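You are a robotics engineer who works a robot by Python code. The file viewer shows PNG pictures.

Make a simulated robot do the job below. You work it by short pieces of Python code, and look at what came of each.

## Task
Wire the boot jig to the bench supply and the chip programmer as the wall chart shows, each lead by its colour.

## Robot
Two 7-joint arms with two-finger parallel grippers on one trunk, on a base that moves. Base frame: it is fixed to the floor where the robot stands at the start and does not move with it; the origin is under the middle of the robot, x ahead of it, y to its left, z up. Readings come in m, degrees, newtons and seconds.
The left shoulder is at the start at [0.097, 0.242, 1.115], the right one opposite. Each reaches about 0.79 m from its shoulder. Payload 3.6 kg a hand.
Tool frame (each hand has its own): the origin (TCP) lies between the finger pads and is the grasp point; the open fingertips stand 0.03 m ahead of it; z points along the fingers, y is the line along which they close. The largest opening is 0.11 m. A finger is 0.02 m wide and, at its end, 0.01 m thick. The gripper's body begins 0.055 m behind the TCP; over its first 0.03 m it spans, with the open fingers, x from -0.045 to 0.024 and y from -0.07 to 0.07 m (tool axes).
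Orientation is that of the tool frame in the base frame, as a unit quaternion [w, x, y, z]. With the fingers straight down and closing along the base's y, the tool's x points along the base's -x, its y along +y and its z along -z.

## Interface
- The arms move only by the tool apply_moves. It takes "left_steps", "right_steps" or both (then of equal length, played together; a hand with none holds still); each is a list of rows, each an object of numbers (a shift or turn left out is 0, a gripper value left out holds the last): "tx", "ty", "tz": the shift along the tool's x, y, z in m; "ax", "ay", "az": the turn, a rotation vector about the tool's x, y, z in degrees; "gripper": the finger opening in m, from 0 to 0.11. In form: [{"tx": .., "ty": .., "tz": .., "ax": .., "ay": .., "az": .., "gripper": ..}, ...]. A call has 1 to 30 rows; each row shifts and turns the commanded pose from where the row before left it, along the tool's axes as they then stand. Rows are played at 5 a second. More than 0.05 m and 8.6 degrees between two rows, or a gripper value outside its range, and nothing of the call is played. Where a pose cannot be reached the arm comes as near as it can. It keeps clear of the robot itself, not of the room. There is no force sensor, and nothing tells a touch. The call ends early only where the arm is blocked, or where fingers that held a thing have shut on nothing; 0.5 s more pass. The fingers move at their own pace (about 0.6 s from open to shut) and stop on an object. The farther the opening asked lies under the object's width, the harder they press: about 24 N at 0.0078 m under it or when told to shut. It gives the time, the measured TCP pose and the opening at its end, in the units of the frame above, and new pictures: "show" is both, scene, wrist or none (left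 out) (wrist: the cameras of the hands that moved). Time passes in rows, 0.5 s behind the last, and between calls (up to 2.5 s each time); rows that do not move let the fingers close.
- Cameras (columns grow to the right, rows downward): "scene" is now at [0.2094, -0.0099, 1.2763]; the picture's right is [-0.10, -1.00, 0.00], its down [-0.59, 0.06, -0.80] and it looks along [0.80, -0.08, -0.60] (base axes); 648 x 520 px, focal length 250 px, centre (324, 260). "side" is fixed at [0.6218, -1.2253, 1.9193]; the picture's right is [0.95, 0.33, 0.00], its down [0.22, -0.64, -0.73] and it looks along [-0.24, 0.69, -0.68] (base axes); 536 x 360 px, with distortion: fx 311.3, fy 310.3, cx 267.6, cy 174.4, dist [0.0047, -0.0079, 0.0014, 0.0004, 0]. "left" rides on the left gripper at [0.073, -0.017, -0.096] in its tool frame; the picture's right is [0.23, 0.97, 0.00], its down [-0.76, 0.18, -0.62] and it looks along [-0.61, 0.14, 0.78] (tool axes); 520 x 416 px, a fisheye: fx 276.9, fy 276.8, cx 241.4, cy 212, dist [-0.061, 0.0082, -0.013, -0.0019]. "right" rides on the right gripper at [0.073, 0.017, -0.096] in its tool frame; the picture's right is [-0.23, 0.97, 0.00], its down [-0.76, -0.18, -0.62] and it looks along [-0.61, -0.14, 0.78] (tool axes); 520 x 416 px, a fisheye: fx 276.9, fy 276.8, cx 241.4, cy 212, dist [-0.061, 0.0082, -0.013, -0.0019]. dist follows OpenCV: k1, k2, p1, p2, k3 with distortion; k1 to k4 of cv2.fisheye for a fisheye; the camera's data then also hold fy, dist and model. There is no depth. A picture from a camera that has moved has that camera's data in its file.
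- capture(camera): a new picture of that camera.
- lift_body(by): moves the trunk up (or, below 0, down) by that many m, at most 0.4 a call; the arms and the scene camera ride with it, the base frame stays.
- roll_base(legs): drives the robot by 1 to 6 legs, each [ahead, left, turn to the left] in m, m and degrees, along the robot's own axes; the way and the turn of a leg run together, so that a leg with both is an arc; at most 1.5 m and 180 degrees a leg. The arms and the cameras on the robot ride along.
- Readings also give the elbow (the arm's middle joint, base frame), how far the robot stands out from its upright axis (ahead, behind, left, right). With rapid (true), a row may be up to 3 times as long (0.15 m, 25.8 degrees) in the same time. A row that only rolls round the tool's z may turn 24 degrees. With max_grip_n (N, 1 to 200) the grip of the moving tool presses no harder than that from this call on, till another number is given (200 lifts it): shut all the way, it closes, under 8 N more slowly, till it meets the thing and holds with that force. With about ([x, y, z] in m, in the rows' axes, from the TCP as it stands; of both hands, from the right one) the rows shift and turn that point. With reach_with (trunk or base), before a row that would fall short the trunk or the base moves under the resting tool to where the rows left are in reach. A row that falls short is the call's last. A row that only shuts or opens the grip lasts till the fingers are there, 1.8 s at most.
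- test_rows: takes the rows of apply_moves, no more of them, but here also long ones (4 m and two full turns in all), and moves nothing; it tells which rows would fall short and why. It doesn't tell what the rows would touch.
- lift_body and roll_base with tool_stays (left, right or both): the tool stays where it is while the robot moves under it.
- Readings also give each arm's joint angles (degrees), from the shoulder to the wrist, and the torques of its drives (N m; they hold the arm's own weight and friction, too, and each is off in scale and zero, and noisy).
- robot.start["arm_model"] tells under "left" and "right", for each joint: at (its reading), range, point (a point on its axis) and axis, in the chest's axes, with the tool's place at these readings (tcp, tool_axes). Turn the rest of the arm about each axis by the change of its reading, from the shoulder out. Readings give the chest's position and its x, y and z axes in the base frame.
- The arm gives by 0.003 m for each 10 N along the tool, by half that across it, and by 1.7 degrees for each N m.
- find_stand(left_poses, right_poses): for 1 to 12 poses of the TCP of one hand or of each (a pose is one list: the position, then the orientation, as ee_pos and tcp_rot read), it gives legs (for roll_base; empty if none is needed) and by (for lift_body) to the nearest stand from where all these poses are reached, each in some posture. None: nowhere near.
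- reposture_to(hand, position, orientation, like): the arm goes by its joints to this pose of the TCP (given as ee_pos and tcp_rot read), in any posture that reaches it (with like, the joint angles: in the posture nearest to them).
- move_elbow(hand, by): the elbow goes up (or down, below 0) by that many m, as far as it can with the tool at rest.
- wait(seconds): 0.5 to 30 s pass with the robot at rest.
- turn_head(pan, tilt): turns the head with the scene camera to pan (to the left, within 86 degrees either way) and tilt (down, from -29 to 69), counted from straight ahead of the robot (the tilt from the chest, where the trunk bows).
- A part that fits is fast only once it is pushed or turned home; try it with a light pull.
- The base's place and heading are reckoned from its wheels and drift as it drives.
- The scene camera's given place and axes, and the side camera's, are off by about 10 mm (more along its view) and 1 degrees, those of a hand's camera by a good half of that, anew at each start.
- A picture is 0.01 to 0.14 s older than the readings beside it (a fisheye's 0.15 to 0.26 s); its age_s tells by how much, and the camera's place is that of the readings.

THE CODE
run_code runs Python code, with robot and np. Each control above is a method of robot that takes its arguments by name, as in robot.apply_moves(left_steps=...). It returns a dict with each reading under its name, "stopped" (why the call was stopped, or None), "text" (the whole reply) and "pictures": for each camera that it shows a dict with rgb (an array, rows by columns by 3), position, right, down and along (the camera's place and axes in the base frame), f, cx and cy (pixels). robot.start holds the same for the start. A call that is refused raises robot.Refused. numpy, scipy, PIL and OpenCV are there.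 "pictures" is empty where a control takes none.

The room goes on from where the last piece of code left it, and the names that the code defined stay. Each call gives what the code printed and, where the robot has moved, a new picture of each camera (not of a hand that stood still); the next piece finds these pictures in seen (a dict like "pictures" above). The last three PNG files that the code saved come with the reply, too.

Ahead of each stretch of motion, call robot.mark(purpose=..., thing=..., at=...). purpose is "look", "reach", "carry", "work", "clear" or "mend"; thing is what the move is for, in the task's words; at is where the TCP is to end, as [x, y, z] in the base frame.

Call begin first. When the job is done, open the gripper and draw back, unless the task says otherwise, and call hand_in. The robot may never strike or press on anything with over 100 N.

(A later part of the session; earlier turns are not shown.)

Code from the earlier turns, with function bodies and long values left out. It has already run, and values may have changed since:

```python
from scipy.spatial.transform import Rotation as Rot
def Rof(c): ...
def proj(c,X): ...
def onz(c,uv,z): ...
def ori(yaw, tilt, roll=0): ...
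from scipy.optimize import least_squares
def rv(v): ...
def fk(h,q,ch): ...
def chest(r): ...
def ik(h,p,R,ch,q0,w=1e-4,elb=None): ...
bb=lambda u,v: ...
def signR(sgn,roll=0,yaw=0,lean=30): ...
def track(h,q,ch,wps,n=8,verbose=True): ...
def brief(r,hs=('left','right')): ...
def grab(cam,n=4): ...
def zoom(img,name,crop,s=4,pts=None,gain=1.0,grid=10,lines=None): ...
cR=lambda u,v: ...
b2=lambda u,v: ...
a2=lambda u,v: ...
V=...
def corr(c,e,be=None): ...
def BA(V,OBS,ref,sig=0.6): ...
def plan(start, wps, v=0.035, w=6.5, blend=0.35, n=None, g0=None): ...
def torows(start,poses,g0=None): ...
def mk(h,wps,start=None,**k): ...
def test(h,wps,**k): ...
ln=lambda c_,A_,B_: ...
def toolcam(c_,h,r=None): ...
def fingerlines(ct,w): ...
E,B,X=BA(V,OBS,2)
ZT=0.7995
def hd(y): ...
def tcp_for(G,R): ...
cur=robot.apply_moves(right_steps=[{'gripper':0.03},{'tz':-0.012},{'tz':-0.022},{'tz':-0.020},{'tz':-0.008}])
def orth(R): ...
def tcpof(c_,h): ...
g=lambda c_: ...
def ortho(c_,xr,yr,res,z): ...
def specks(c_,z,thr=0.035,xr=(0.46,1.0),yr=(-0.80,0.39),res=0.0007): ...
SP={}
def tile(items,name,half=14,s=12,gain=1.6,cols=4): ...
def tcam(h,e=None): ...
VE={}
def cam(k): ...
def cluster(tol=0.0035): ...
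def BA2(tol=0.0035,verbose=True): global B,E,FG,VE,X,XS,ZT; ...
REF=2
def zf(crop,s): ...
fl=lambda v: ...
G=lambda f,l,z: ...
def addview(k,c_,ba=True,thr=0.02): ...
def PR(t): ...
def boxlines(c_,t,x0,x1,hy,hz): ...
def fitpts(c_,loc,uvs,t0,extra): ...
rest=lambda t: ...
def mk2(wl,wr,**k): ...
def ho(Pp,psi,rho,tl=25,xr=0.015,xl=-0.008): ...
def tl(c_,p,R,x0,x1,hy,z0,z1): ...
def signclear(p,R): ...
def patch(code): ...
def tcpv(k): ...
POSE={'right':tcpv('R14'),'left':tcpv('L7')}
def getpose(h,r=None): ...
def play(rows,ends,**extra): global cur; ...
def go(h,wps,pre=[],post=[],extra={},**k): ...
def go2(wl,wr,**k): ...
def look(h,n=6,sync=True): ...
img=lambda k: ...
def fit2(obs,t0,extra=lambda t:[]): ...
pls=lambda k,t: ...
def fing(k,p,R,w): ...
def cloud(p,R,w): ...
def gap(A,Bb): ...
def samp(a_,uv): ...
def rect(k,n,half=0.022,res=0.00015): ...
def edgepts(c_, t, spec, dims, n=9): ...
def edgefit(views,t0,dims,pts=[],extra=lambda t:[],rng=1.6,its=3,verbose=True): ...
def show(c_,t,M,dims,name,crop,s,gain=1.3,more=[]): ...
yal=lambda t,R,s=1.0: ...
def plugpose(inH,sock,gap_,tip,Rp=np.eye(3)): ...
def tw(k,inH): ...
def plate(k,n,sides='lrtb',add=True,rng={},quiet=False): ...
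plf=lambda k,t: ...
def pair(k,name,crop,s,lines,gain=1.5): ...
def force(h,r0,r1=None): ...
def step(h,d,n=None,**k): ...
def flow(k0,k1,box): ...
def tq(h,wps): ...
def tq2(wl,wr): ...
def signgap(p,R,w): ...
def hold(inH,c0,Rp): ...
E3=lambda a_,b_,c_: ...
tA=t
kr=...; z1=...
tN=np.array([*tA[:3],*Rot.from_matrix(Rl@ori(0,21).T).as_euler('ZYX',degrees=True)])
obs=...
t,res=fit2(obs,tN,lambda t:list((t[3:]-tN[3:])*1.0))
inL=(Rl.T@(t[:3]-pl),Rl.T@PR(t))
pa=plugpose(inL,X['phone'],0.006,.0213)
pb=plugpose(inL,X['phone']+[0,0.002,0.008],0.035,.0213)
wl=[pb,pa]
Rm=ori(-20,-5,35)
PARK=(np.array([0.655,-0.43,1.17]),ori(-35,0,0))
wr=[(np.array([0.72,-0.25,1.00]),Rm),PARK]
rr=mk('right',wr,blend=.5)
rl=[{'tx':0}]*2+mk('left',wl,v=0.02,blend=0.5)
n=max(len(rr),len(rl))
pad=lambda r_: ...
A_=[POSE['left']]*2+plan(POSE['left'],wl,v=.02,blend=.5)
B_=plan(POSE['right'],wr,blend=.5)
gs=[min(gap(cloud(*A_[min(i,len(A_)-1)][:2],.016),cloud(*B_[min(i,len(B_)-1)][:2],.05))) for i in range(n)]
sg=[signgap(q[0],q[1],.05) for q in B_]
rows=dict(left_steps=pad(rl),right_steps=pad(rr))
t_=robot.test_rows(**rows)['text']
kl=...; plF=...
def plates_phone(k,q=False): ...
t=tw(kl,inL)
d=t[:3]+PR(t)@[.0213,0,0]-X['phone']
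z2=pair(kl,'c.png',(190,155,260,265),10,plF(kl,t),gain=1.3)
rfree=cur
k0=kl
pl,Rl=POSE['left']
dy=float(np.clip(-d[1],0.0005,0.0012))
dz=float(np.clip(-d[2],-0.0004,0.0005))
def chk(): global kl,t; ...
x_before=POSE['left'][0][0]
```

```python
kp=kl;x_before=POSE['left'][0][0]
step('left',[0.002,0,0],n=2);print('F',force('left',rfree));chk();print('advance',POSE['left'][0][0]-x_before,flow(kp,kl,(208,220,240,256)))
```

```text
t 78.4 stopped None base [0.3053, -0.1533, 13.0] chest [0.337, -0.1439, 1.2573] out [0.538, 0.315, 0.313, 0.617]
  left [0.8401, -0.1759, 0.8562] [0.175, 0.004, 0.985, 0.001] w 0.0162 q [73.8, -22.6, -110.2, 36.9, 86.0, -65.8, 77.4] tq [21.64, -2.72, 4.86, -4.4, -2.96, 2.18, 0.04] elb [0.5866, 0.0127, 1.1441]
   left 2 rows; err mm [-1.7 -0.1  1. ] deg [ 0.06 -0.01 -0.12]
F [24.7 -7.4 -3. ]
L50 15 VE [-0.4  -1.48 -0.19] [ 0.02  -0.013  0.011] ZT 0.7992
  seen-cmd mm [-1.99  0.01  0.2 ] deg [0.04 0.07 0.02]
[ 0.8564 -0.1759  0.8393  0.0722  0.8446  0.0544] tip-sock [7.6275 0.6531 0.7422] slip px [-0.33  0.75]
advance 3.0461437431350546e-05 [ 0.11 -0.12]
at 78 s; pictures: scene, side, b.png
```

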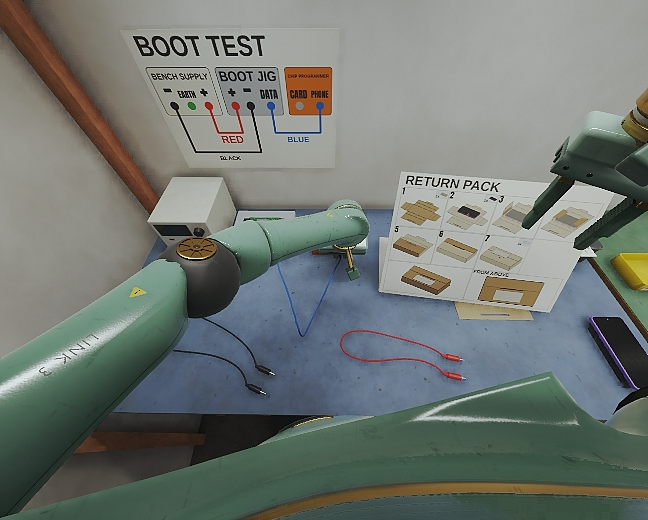

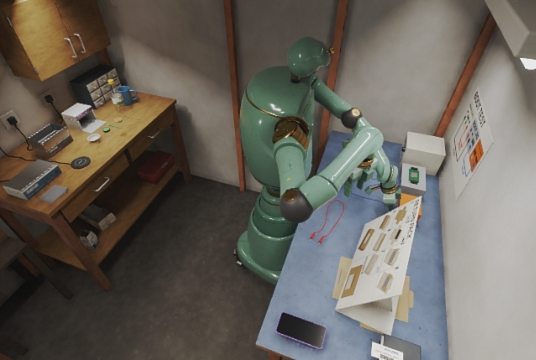

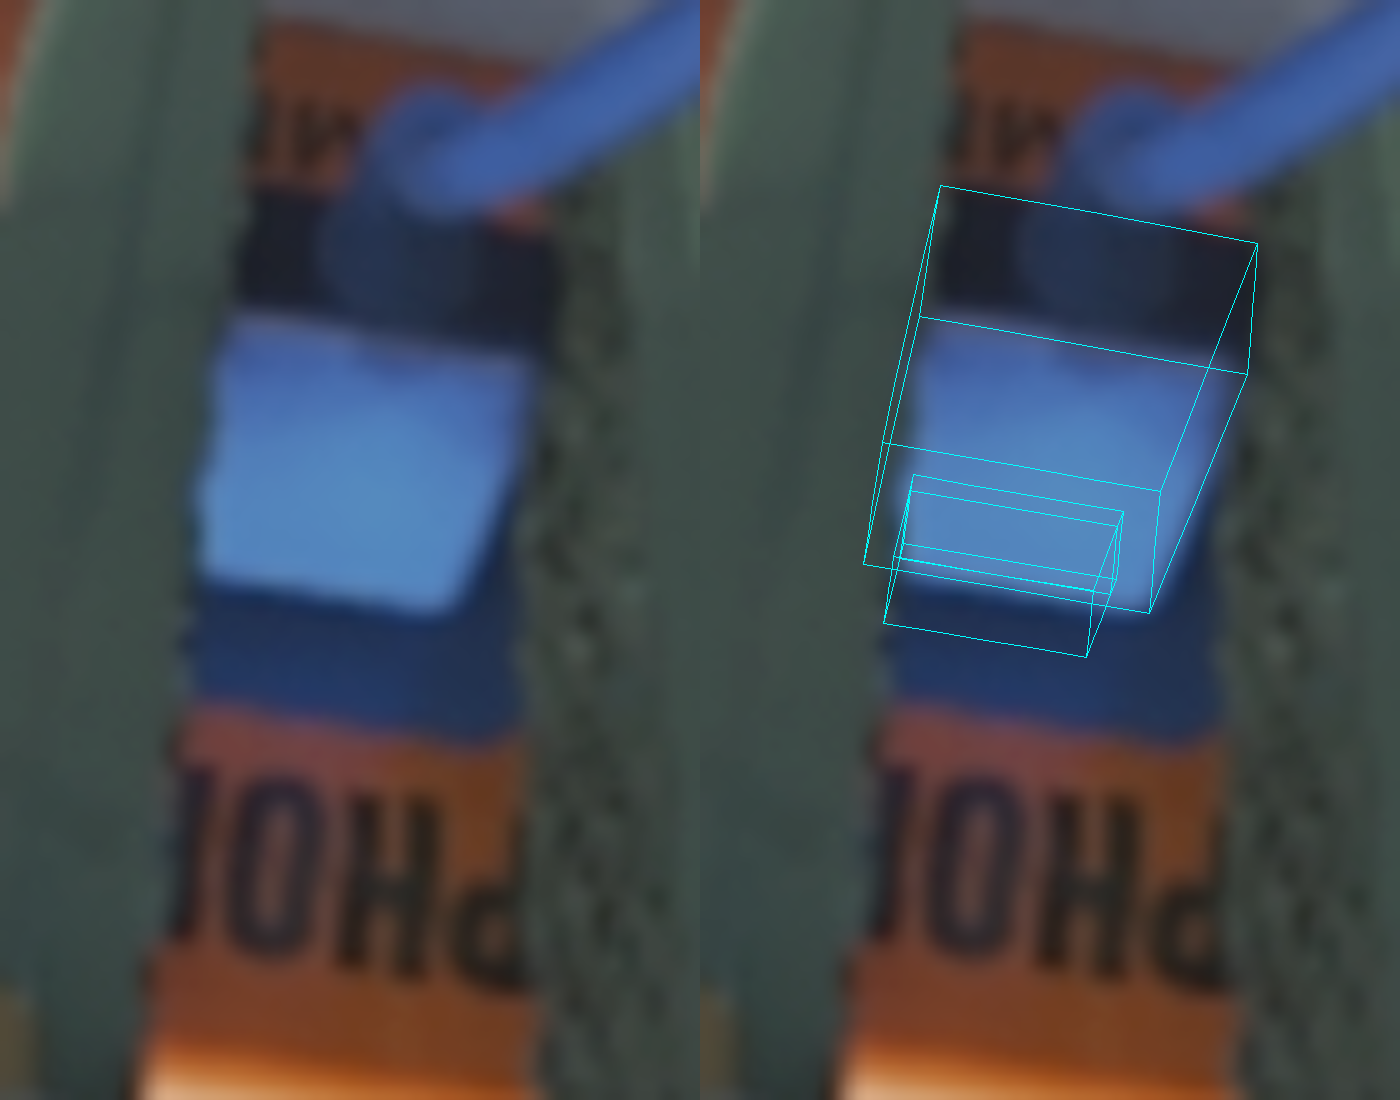

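```python
import inspect
robot.mark(purpose='work',thing='blue lead, light pull at programmer PHONE',at=list(POSE['left'][0]+[-0.0103,0,0]))
step('left',[-0.0103,0,0],n=3)
print(force('left',rfree));chk()
```

```text
t 79.3 stopped None base [0.3058, -0.1535, 13.0] chest [0.3417, -0.1441, 1.2578] out [0.536, 0.315, 0.31, 0.619]
  left [0.8398, -0.1758, 0.8557] [0.18, 0.003, 0.984, 0.0] w 0.0162 q [74.8, -20.6, -111.0, 41.9, 84.1, -65.7, 81.3] tq [12.95, -4.14, 3.55, 0.16, 0.15, 0.0, 0.06] elb [0.5919, 0.0228, 1.1498]
   left 3 rows; err mm [10.3 -0.   0.4] deg [-0.11 -0.68 -0.04]
[-2.7 -0.1 -0. ]
L51 15 VE [ 0.4  -0.22 -0.59] [0.007 0.003 0.076] ZT 0.7992
  seen-cmd mm [9.74 0.23 0.05] deg [-0.17 -0.81 -0.17]
[ 0.8561 -0.1758  0.8396 -0.101   0.0403 -0.09  ] tip-sock [7.2859 0.6633 1.2755] slip px [-0.32  0.19]
at 79 s; pictures: scene, right, side, b.png
```

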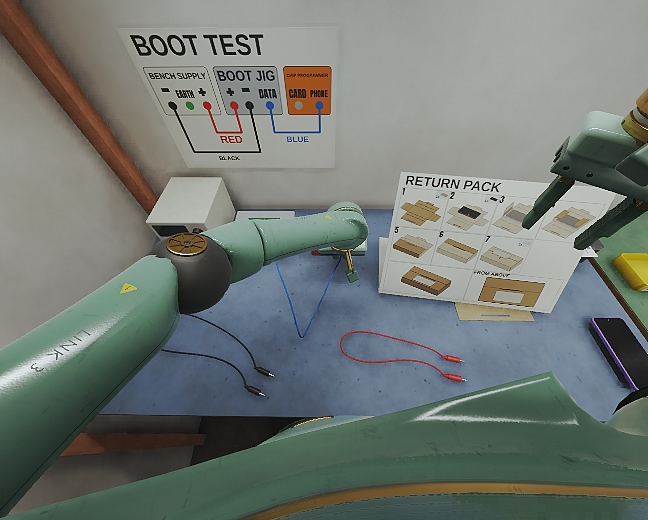

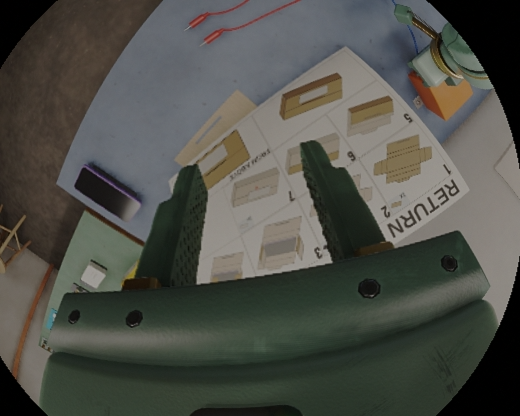

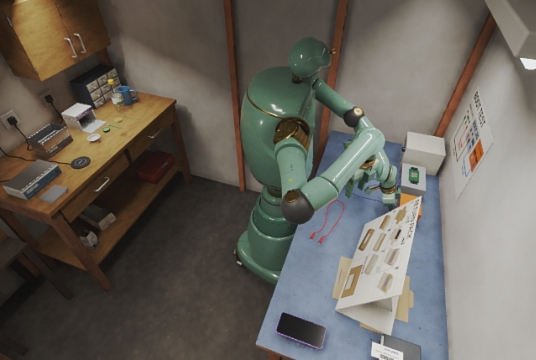

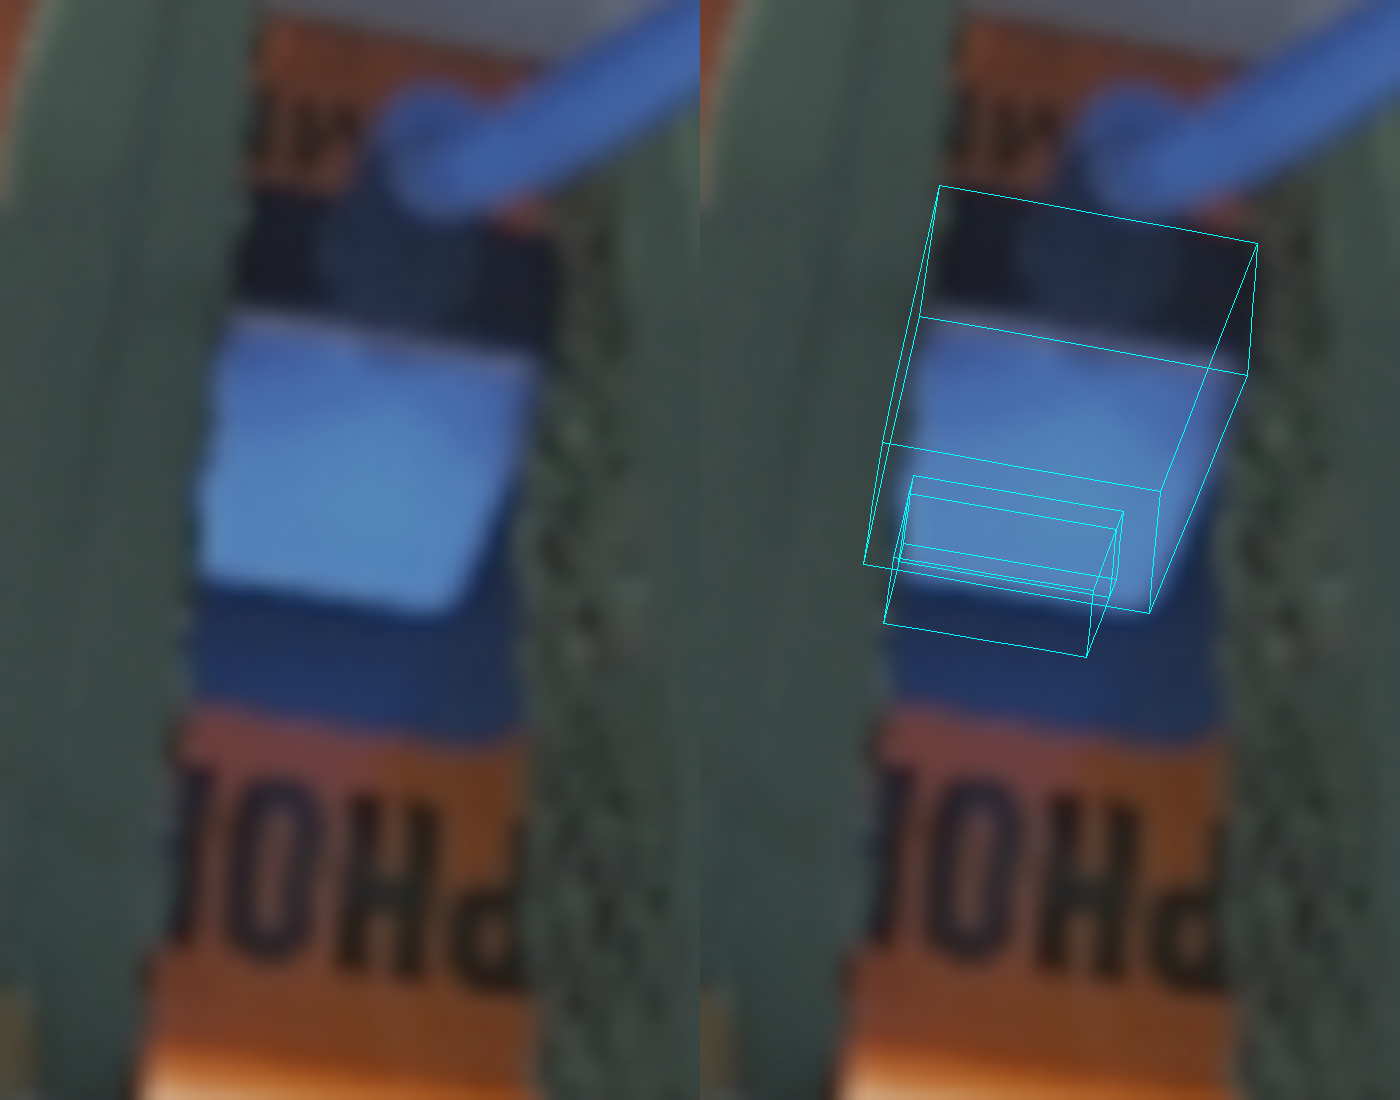

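```python
ks=look('scene',n=10);BA2(0.0025,False)
fz=zoom(img(ks),'a.png',(220,345,300,410),14,gain=1.3)
fz2=zoom(img(ks),'b.png',(100,280,340,430),5,gain=1.3)
print(V[ks][2],REF)
print({k:np.round(v,4) for k,v in X.items()})
```

```text
S52 149 VE [-0.03 -0.02 -0.19] [-0.006 -0.     0.006] ZT 0.7992
2 2
{'sTR': array([ 0.8036, -0.3077,  1.0625]), 'sTL': array([0.8199, 0.1138, 1.0619]), 'sBR': array([ 0.6521, -0.3017,  0.8052]), 'sBL': array([0.6673, 0.1185, 0.8052]), 'sBack': array([ 0.8431, -0.3092,  0.8018]), 'tFL': array([0.4738, 0.3948, 0.7949]), 'tFR': array([ 0.4618, -0.8881,  0.7952]), 'c1': array([ 0.6727, -0.4664,  0.8015]), 'c5': array([ 0.6708, -0.6485,  0.8002]), 'c3': array([ 0.8585, -0.4005,  0.8007]), 'c4': array([ 0.9362, -0.47  ,  0.8004]), 'c6': array([ 0.9337, -0.6526,  0.8004]), 'red1': array([ 0.5404, -0.413 ,  0.8054]), 'red2': array([ 0.5791, -0.4215,  0.8048]), 'blk1': array([0.5149, 0.0146, 0.8048]), 'blk2': array([0.5523, 0.0003, 0.805 ]), 'supTLF': array([0.8725, 0.3123, 0.938 ]), 'supTLB': array([1.0509, 0.3122, 0.9383]), 'green': array([0.8712, 0.2402, 0.8389]), 'arrow2': array([ 0.7733, -0.0452,  0.9969]), 'arrow7': array([ 0.7234, -0.1405,  0.9176]), 'supTRB': array([1.0497, 0.1649, 0.937 ]), 'supTRF': array([0.8728, 0.1684, 0.9324]), 'supM': array([0.8713, 0.2851, 0.8398]), 'supP': array([0.8709, 0.1954, 0.8391]), 'jigP': array([0.8705, 0.0956, 0.839 ]), 'jigM': array([0.8701, 0.0506, 0.839 ]), 'jigD': array([ 0.8696, -0.0097,  0.8388]), 'card': array([ 0.8688, -0.1238,  0.8391]), 'phone': array([ 0.8701, -0.1765,  0.8383]), 'jigTLF': array([0.8695, 0.1227, 0.8734]), 'jigTRF': array([ 0.8706, -0.0432,  0.8696]), 'jigTLB': array([0.9794, 0.1233, 0.8738]), 'jigTRB': array([ 0.9792, -0.0444,  0.8703]), 'prTLF': array([ 0.8707, -0.0964,  0.8711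]), 'prTRF': array([ 0.8694, -0.2048,  0.8708]), 'prTRB': array([ 0.9584, -0.2048,  0.8714]), 'xtail': array([ 0.7383, -0.0414,  0.8976]), 'xfl': array([ 0.7215, -0.0395,  0.9276])}
at 79 s; pictures: a.png, b.png
```

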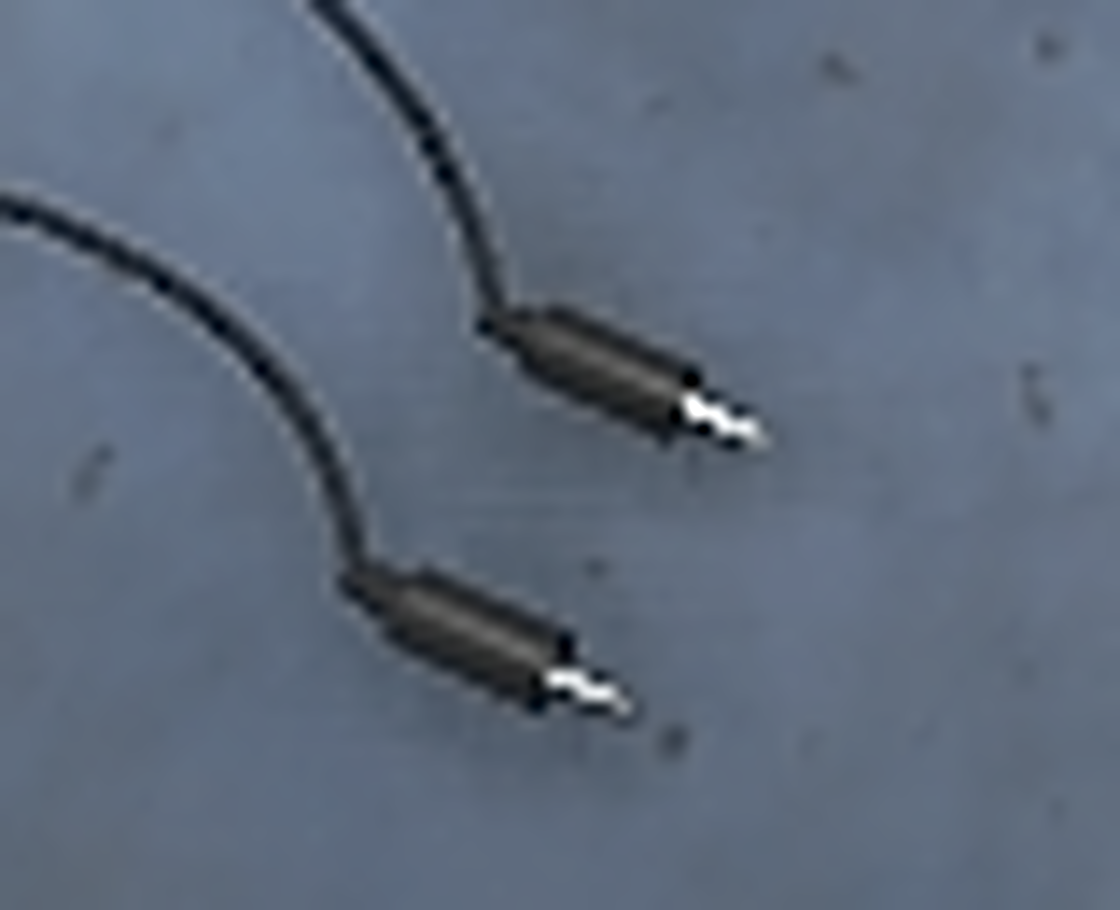

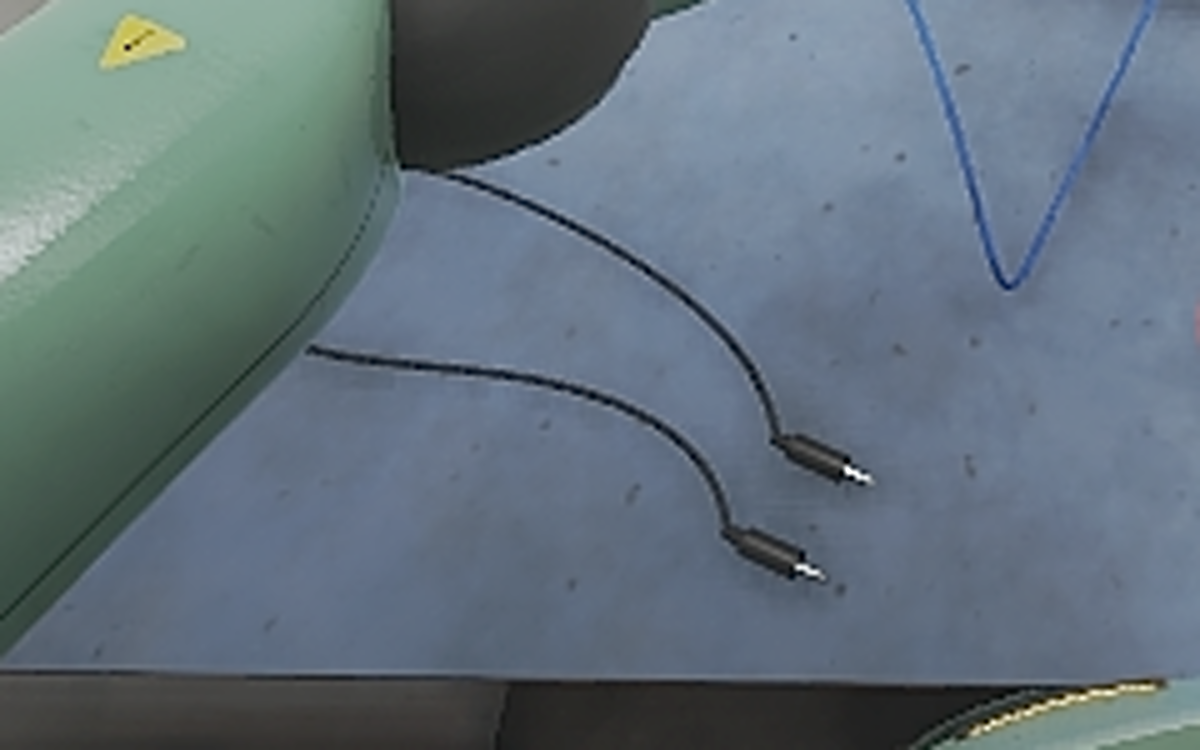

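```python
c=cam(ks)
for nm,pts in dict(blk2=[(484,325),(615,374),(682,405),(770,440)],blk1=[(345,580),(478,640),(550,676),(634,710)]).items():
    P_=np.array([onz(c,fz(*p),ZT+.006) for p in pts]);d=P_[3]-P_[0];print(nm,np.round(P_,4).tolist(),np.degrees(np.arctan2(d[1],d[0])),np.linalg.norm(P_-P_[0],axis=1)*1000)
def bgrip(C,yaw,tilt=24,back=0.002,z=0.0052):
    R=ori(yaw,tilt);f=np.array([np.cos(np.radians(yaw)),np.sin(np.radians(yaw)),0])
    g=np.array([C[0],C[1],ZT+z])-back*f;return tcp_for(g,R),R
pg,Rg=bgrip(X['blk2'],-113)
p,R=POSE['left']
ph=pg-Rg@[0,0,0.05]
Ri=ori(0,24)
def pin(n,gap_): return X[n]+[-0.015-gap_,0,-0.001]-Ri@[0,0,.03]
W=[('ret',p-R@[0,0,.06],R),('hover',ph,Rg),('grip',pg,Rg),('lift',pg+[0,0,.06],Rg),('pre',pin('supM',.03),Ri),('in',pin('supM',0),Ri),('ret',pin('supM',0)-Ri@[0,0,.06],Ri)]
pg1,Rg1=bgrip(X['blk1'],-113)
W+=[('hov1',pg1-Rg1@[0,0,.05],Rg1),('g1',pg1,Rg1),('lift',pg1+[0,0,.06],Rg1),('pre',pin('jigM',.03),Ri),('in',pin('jigM',0),Ri)]
track('left',np.array(cur['left_joint angles']),chest(cur),W)
print(tq('left',[w[1:] for w in W]))
print(robot.start['arm_model']['left'].keys() if isinstance(robot.start['arm_model']['left'],dict) else '')
am=robot.start['arm_model']['left'];print(am)
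```

```text
blk2 [[0.5592, 0.0205, 0.8052], [0.5521, -0.0012, 0.8052], [0.5476, -0.0123, 0.8052], [0.5426, -0.0266, 0.8052]] -109.40144505958656 [ 0.     22.8427 34.7732 49.9158]
blk1 [[0.5229, 0.0357, 0.8052], [0.5148, 0.0141, 0.8052], [0.5101, 0.0026, 0.8052], [0.5056, -0.0106, 0.8052]] -110.501357318483 [ 0.     23.0168 35.5385 49.4669]
ret [  84.  -14. -110.   61.   87.  -74.   94.] err 0.0000 elbow [0.61 0.06 1.19] reach 0.546
hover [  88.   40. -125.  119.   98.  -49.  -39.] err 0.0000 elbow [0.51 0.33 1.21] reach 0.354
grip [  81.   35. -126.  114.   90.  -45.  -36.] err 0.0000 elbow [0.52 0.31 1.17] reach 0.377
lift [  90.   38. -125.  123.   95.  -50.  -32.] err 0.0000 elbow [0.52 0.32 1.21] reach 0.340
pre [  87.   42. -120.   73.   90.  -37.   39.] err 0.0000 elbow [0.5  0.33 1.21] reach 0.517
in [  85.   37. -117.   63.   98.  -39.   31.] err 0.0000 elbow [0.52 0.31 1.19] reach 0.542
ret [  94.   45. -119.   79.   94.  -44.   41.] err 0.0000 elbow [0.5  0.34 1.24] reach 0.501
hov1 [  86.   47. -125.  126.   90.  -51.  -35.] err 0.0000 elbow [0.48 0.35 1.2 ] reach 0.325
g1 [  78.   42. -125.  120.   82.  -47.  -32.] err 0.0000 elbow [0.49 0.33 1.17] reach 0.350
lift [  87.   45. -125.  130.   88.  -52.  -28.] err 0.0000 elbow [0.49 0.35 1.2 ] reach 0.309
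pre [  75.   23. -102.   85.   67.  -67.   83.] err 0.0000 elbow [0.56 0.25 1.15] reach 0.483
in [  75.   19. -101.   76.   71.  -64.   76.] err 0.0000 elbow [0.57 0.23 1.15] reach 0.509
every row is in reach
dict_keys(['at', 'range', 'point', 'axis', 'slides', 'tcp', 'tool_axes'])
{'at': [141.43, 27.95, -99.5, 97.28, 163.86, -116.63, 107.24], 'range': [[-66.0, 170.0], [-23.0, 147.0], [-147.0, 147.0], [2.0, 144.0], [-164.0, 164.0], [-164.0, 164.0], [-172.0, 172.0]], 'point': [[0.0193, 0.1738, 0.0002], [0.0193, 0.2418, 0.0001], [0.0709, 0.2857, 0.0648], [0.2032, 0.3626, 0.2233], [0.2524, 0.2878, 0.2598], [0.3198, 0.107, 0.2929], [0.3319, 0.1068, 0.2393]], 'axis': [[0.0, -1.0, 0.0001], [-0.7822, 0.0001, 0.6231], [-0.5504, -0.4687, -0.6909], [0.7232, 0.1458, -0.6751], [-0.344, 0.9236, -0.1691], [-0.9178, 0.2554, 0.3041], [-0.2209, 0.0033, 0.9753]], 'slides': [False, False, False, False, False, False, False], 'tcp': [0.3617, 0.1063, 0.1076], 'tool_axes': [[-0.9753, -0.0035, -0.2209], [-0.0027, 1.0, -0.004], [0.2209, -0.0033, -0.9753]]}
at 79 s; pictures: scene, side
```

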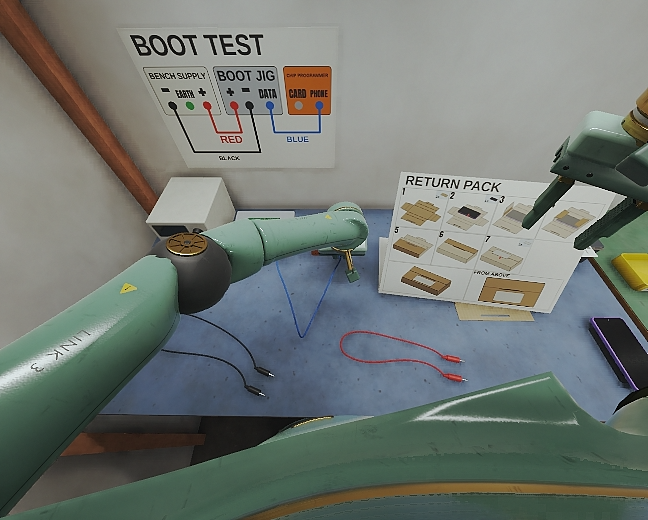

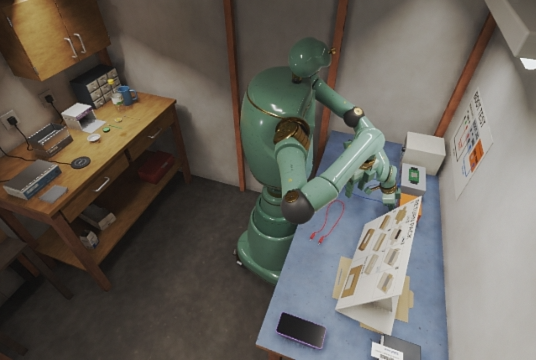

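```python
p,R=POSE['left']
robot.mark(purpose='clear',thing='blue lead at programmer PHONE',at=list(p-R@[0,0,.055]))
POSE['left']=(p+[-0.0012,0,0],R);p,R=POSE['left']
go('left',[(p-R@[0,0,.055],R)],pre=[{'gripper':0.030}],n=4)
kl=look('left');BA2(0.0025,False);POSE['left']=tcpv(kl)
zoom(img(kl),'a.png',(150,80,330,260),6,gain=1.3)
```

```text
t 80.9 stopped None base [0.3054, -0.1534, 13.0] chest [0.3401, -0.1453, 1.2581] out [0.518, 0.315, 0.307, 0.619]
  left [0.8184, -0.1738, 0.9063] [0.18, 0.003, 0.984, 0.0] w 0.0299 q [84.0, -14.5, -110.7, 60.9, 87.4, -72.6, 93.8] tq [13.83, -1.89, 5.41, -0.57, -0.22, 0.0, 0.07] elb [0.6108, 0.0599, 1.1885]
   left 5 rows; err mm [-0.1  1.7 -0.4] deg [0.03 0.13 0.13]
L53 15 VE [-1.45 -0.82  0.23] [ 0.012 -0.028 -0.012] ZT 0.7992
  seen-cmd mm [ 1.59  1.58 -1.55] deg [ 0.06 -0.04  0.08]
at 81 s; pictures: scene, left, side, a.png
```

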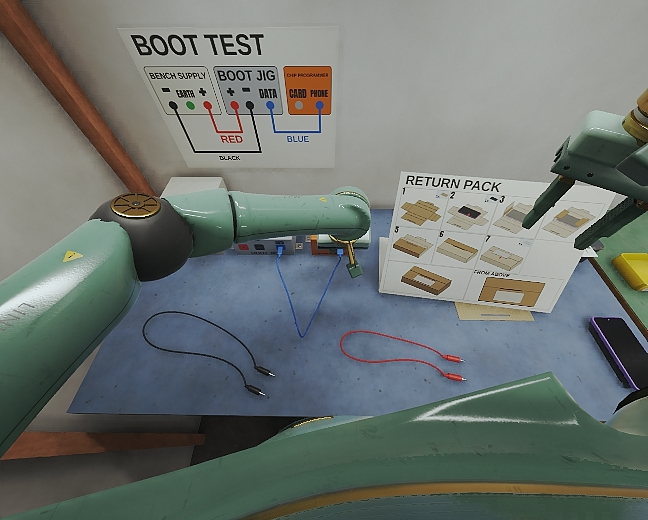

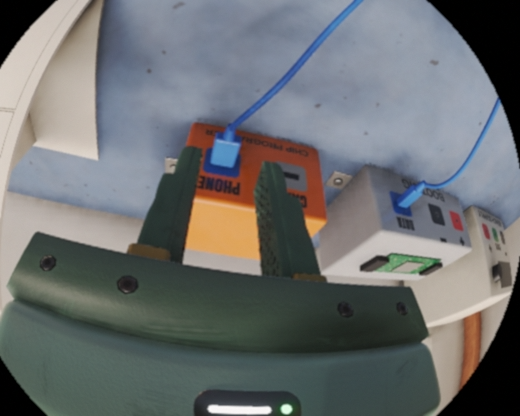

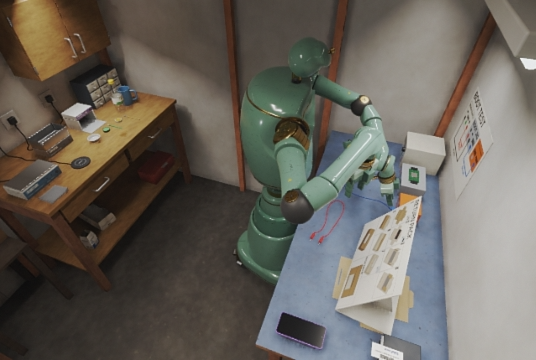

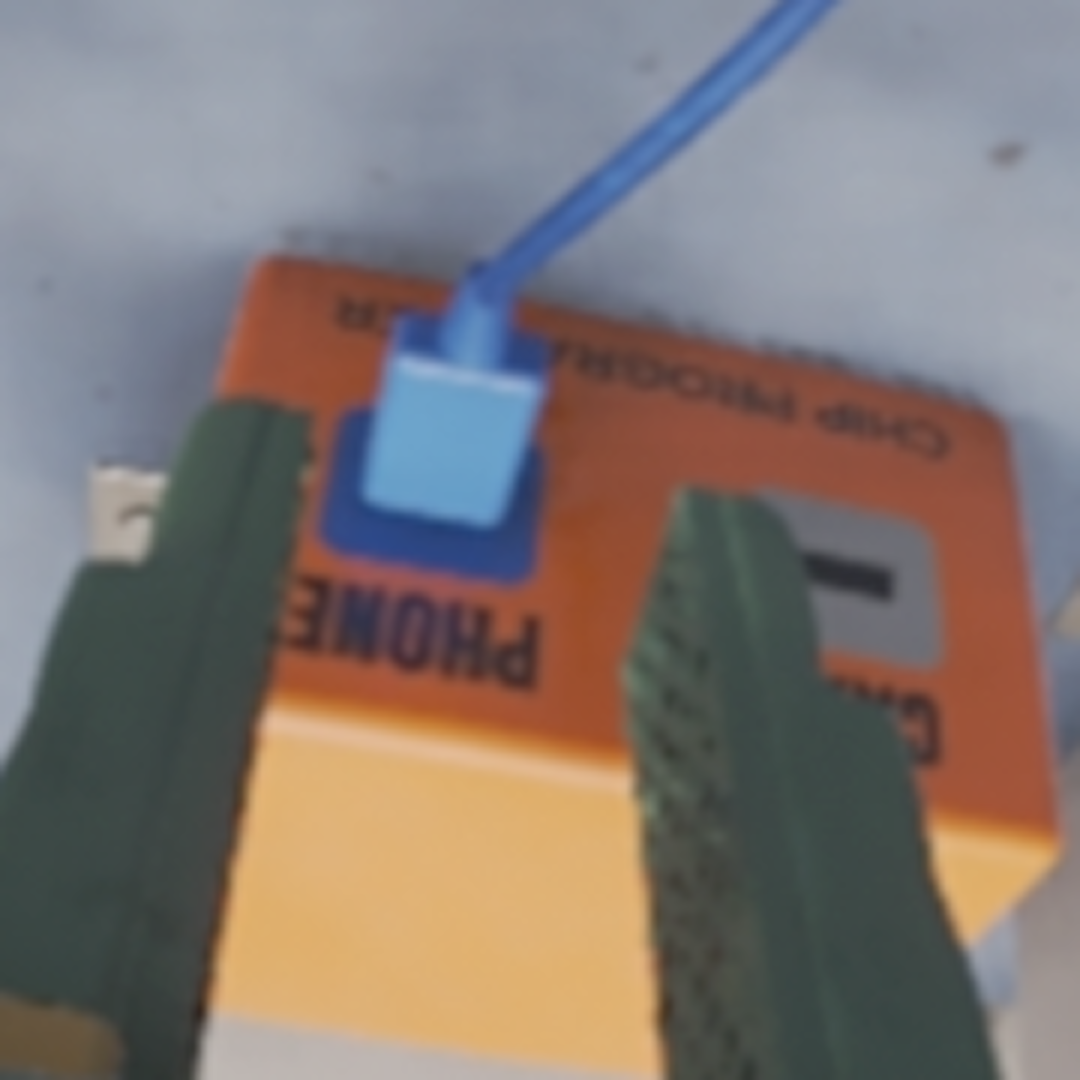

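```python
pg,Rg=bgrip([0.5521,-0.0008],-110)
p,R=POSE['left'];ph=pg-Rg@[0,0,0.035]
robot.mark(purpose='reach',thing='black lead, first plug',at=list(pg))
go('left',[((0.69,-0.065,0.92),ori(-55,23)),(ph,Rg,0.028)],w=7.5,blend=0.5)
kl=look('left');BA2(0.0025,False);POSE['left']=tcpv(kl)
print(proj(cam(kl),X['blk2']))
fz=zoom(img(kl),'a.png',(170,110,290,230),9,gain=1.5)
```

```text
t 84.7 stopped None base [0.3054, -0.1534, 13.0] chest [0.3399, -0.1451, 1.2581] out [0.39, 0.315, 0.494, 0.619]
  left [0.5575, 0.0241, 0.8674] [0.119, 0.8, 0.563, -0.17] w 0.0299 q [87.6, 38.9, -127.1, 120.0, 91.5, -45.6, -31.9] tq [11.39, 0.76, 4.45, 2.79, 0.21, 0.28, 0.14] elb [0.5141, 0.3214, 1.2061]
   left 17 rows; err mm [-4.3 -1.8  3.6] deg [0.06 0.04 0.26]
L54 13 VE [0. 0. 0.] [0. 0. 0.] ZT 0.7992
  seen-cmd mm [-4.2  -0.93  2.72] deg [ 0.19 -0.02  0.14]
[236.1843 140.6047]
at 85 s; pictures: scene, left, side, a.png
```

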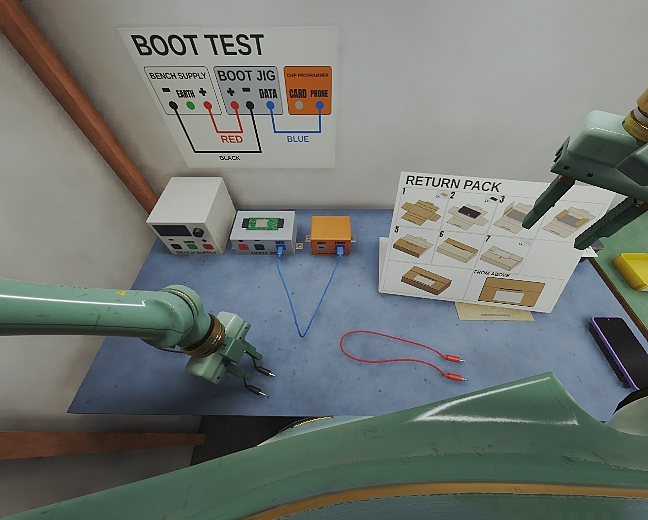

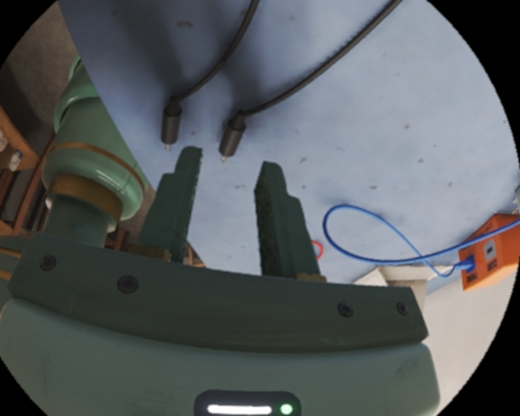

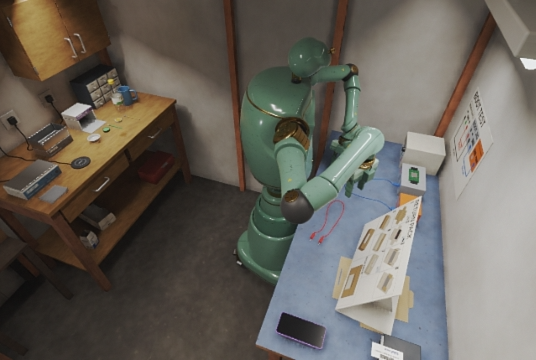

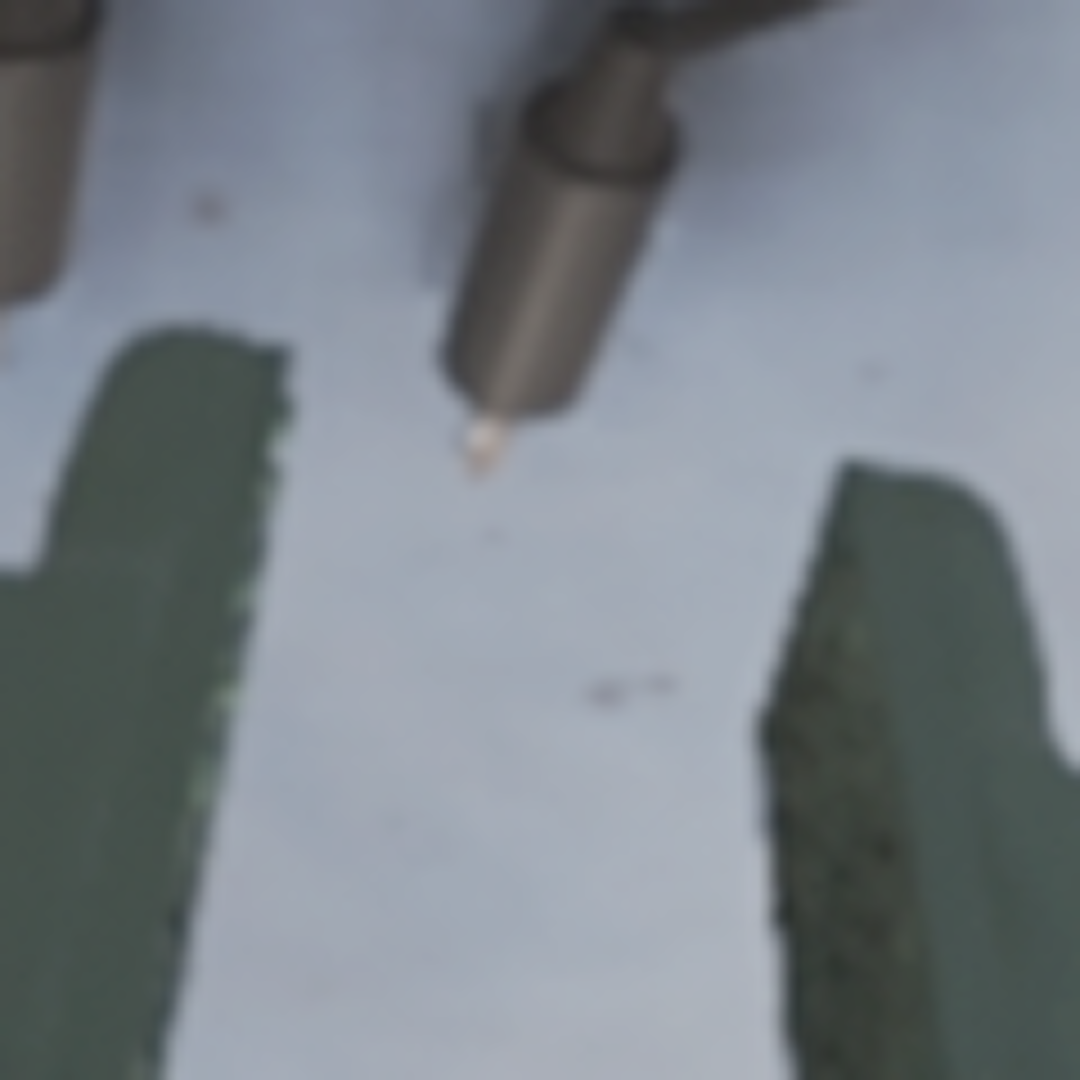

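```python
print(VE[kl][:3]*1000,np.degrees(VE[kl][3:]))
```

```text
[0. 0. 0.] [0. 0. 0.]
at 85 s; pictures: none, as the robot has not moved
```

```python
def spoff(k):
    c_=cam(k)
    for P_,uv,s in SP[k]:
        q=onz(c_,uv,ZT);d=XS-q;j=np.argmin(np.linalg.norm(d,axis=1))
        if np.linalg.norm(d[j])<0.012: print(np.round(q,3),np.round(uv),np.round(d[j]*1000,1),round(float(s),3))
spoff(kl)
BA2(0.005,False);BA2(0.0025,False);print(VE[kl][:3]*1000,np.degrees(VE[kl][3:]));spoff(kl)
print(getpose('left')[0],tcpv(kl)[0])
for k in list(V)[-14:]:
    if k[0]=='L':
        rd=V[k][0]['rd'];print(k,np.round((tcpv(k)[0]-getpose('left',rd)[0])*1000,1),np.round(getpose('left',rd)[0],3))
```

```text
[ 0.544 -0.062  0.799] [237. 187.] [ 4.8 -4.8 -0. ] 0.074
[ 0.596 -0.026  0.799] [303. 159.] [ 3.5 -3.6 -0. ] 0.092
[ 0.599 -0.062  0.799] [303. 187.] [ 4.6 -3.5 -0. ] 0.077
[ 0.66  -0.06   0.799] [373. 187.] [ 4.7 -1.8 -0. ] 0.115
[0.666 0.014 0.799] [406. 126.] [ 3.4 -1.2 -0. ] 0.076
[ 0.681 -0.06   0.799] [394. 188.] [ 4.7 -1.6 -0. ] 0.022
[ 0.691 -0.02   0.799] [420. 160.] [ 4.  -0.9  0. ] 0.093
[ 0.697 -0.001  0.799] [434. 145.] [ 3.4 -0.8  0.1] 0.028
[ 0.741 -0.048  0.799] [450. 184.] [4.6 0.2 0. ] 0.082
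[ 0.82  -0.116  0.799] [469. 218.] [ 6.4  1.3 -0. ] 0.034
[ 0.833 -0.066  0.799] [494. 198.] [ 5.   2.1 -0. ] 0.023
[ 2.6132  0.904  -0.5862] [-0.0321  0.0803 -0.0344]
[ 0.547 -0.064  0.799] [237. 187.] [ 1.7 -2.9 -0. ] 0.074
[ 0.6   -0.027  0.799] [303. 159.] [ 0.2 -1.9 -0. ] 0.092
[ 0.602 -0.063  0.799] [303. 187.] [ 0.9 -1.5 -0. ] 0.077
[ 0.664 -0.061  0.799] [373. 187.] [ 0.7 -0.2 -0. ] 0.115
[0.669 0.013 0.799] [406. 126.] [-0.3 -0.2 -0. ] 0.076
[ 0.685 -0.062  0.799] [394. 188.] [ 0.6  0.  -0. ] 0.022
[ 0.695 -0.021  0.799] [420. 160.] [-0.1  0.3  0. ] 0.093
[ 0.701 -0.002  0.799] [434. 145.] [-0.7  0.2  0.1] 0.028
[ 0.745 -0.05   0.799] [450. 184.] [-0.   1.6  0.1] 0.082
[ 0.826 -0.118  0.799] [469. 218.] [ 1.   3.2 -0. ] 0.034
[ 0.838 -0.067  0.799] [494. 198.] [-0.3  3.5 -0. ] 0.023
[0.5576 0.025  0.8665] [0.5605 0.0247 0.8674]
Traceback (most recent call last):
  File "code72", line 11, in <module>
    rd=V[k][0]['rd'];print(k,np.round((tcpv(k)[0]-getpose('left',rd)[0])*1000,1),np.round(getpose('left',rd)[0],3))
                                                  ~~~~~~~^^^^^^^^^^^
  File "code35", line 4, in getpose
    if r is not None: return np.array(r[h+'_ee_pos']),mat(r[h+'_tcp_rot'])
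                                      ~^^^^^^^^^^^^^
KeyError: 'left_ee_pos'
at 85 s; pictures: none, as the robot has not moved
```

```python
def rawcam(k):
    c_,cn,s=V[k];return corr(c_,E[cn],B.get(s))
def tcpof(c_,cn='left'):
    ct=tcam(cn);R=orth(Rof(c_))@Rof(ct).T;return c_['position']-R@ct['position'],R
def pnp(k,tol=0.008,sig=(.005,.02),XS_=None):
    XS_=XS if XS_ is None else XS_
    c_=cam(k);M=[]
    for P_,uv,s in SP[k]:
        q=onz(c_,uv,ZT);d=np.linalg.norm(XS_-q,axis=1);j=np.argmin(d)
        if d[j]<tol: M.append((XS_[j],uv))
    P_=np.array([m[0] for m in M]);U=np.array([m[1] for m in M]);c0=rawcam(k)
    so=least_squares(lambda e:np.concatenate([((proj(corr(c0,e),P_)-U)/.4).ravel(),e/np.repeat(sig,3)]),np.zeros(6),x_scale=.001,loss='soft_l1')
    c1=corr(c0,so.x);(p0,Ra),(p1,Rb)=tcpof(c0),tcpof(c1)
    print(k,len(M),'dTCP',np.round((p1-p0)*1000,1),'rot',np.round(np.degrees(Rot.from_matrix(Rb@Ra.T).as_rotvec()),2),'res',np.round(np.abs(so.fun[:-6]).mean(),2),'sd',np.round(np.sqrt(np.diag(np.linalg.inv(so.jac.T@so.jac)))*1000,1))
    return c1
# reference specks from the scene view only
XSs=np.array([onz(cam(ks),uv,ZT) for P_,uv,s in SP[ks]])
c1=pnp(kl);c2=pnp(kl,XS_=XSs)
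print(V[kl][0]['rd'].keys());print(tcpof(rawcam(kl))[0],cur['left_ee_pos'])
ks2=look('scene',n=10)
print([k for k in V])
c=cam(ks2);p,R=getpose('left',cur);w=cur['left_width']
def fing(c_,p,R,w): 
    L=[]
    for sy in(-1,1):
        L.append(proj(c_,np.array([[-.0095,sy*w/2,0],[-.0095,sy*w/2,.03],[.0095,sy*w/2,.03],[.0095,sy*w/2,0]])@R.T+p))
    return L
pair(ks2,'a.png',(220,335,280,400),11,fing(c,p,R,w),gain=1.3)
```

```text
L54 11 dTCP [ 2.4 -3.1  0.6] rot [-0.06  0.1   1.16] res 0.35 sd [0.7 0.9 0.8 4.2 3.4 1.5]
L54 10 dTCP [ 2.5 -3.5  0.5] rot [-0.04  0.07  1.22] res 0.32 sd [0.6 0.7 0.5 2.8 2.5 1.5]
dict_keys(['stopped', 'taken'])
[0.5576 0.025  0.8665] [0.5575, 0.0241, 0.8674]
S55 123 VE [ 0.05 -0.03 -0.07] [-0.002  0.003  0.005] ZT 0.7991
['S0', 'R0', 'L0', 'D', 'S2', 'R2', 'L2', 'S3', 'L3', 'R3', 'S7', 'L7', 'R4', 'R5', 'R7', 'R9', 'R10', 'R11', 'R12', 'R13', 'S13', 'R14', 'R15', 'R16', 'L17', 'R18', 'L19', 'R20', 'L21', 'R22', 'L23', 'R24', 'L25', 'R26', 'L27', 'R28', 'L29', 'R30', 'L31', 'R32', 'L33', 'S34', 'R35', 'L36', 'R37', 'L38', 'R39', 'R40', 'R41', 'L42', 'R43', 'L44', 'R45', 'L46', 'L47', 'L48', 'L49', 'L50', 'L51', 'S52', 'L53', 'L54', 'S55']
at 85 s; pictures: a.png
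```

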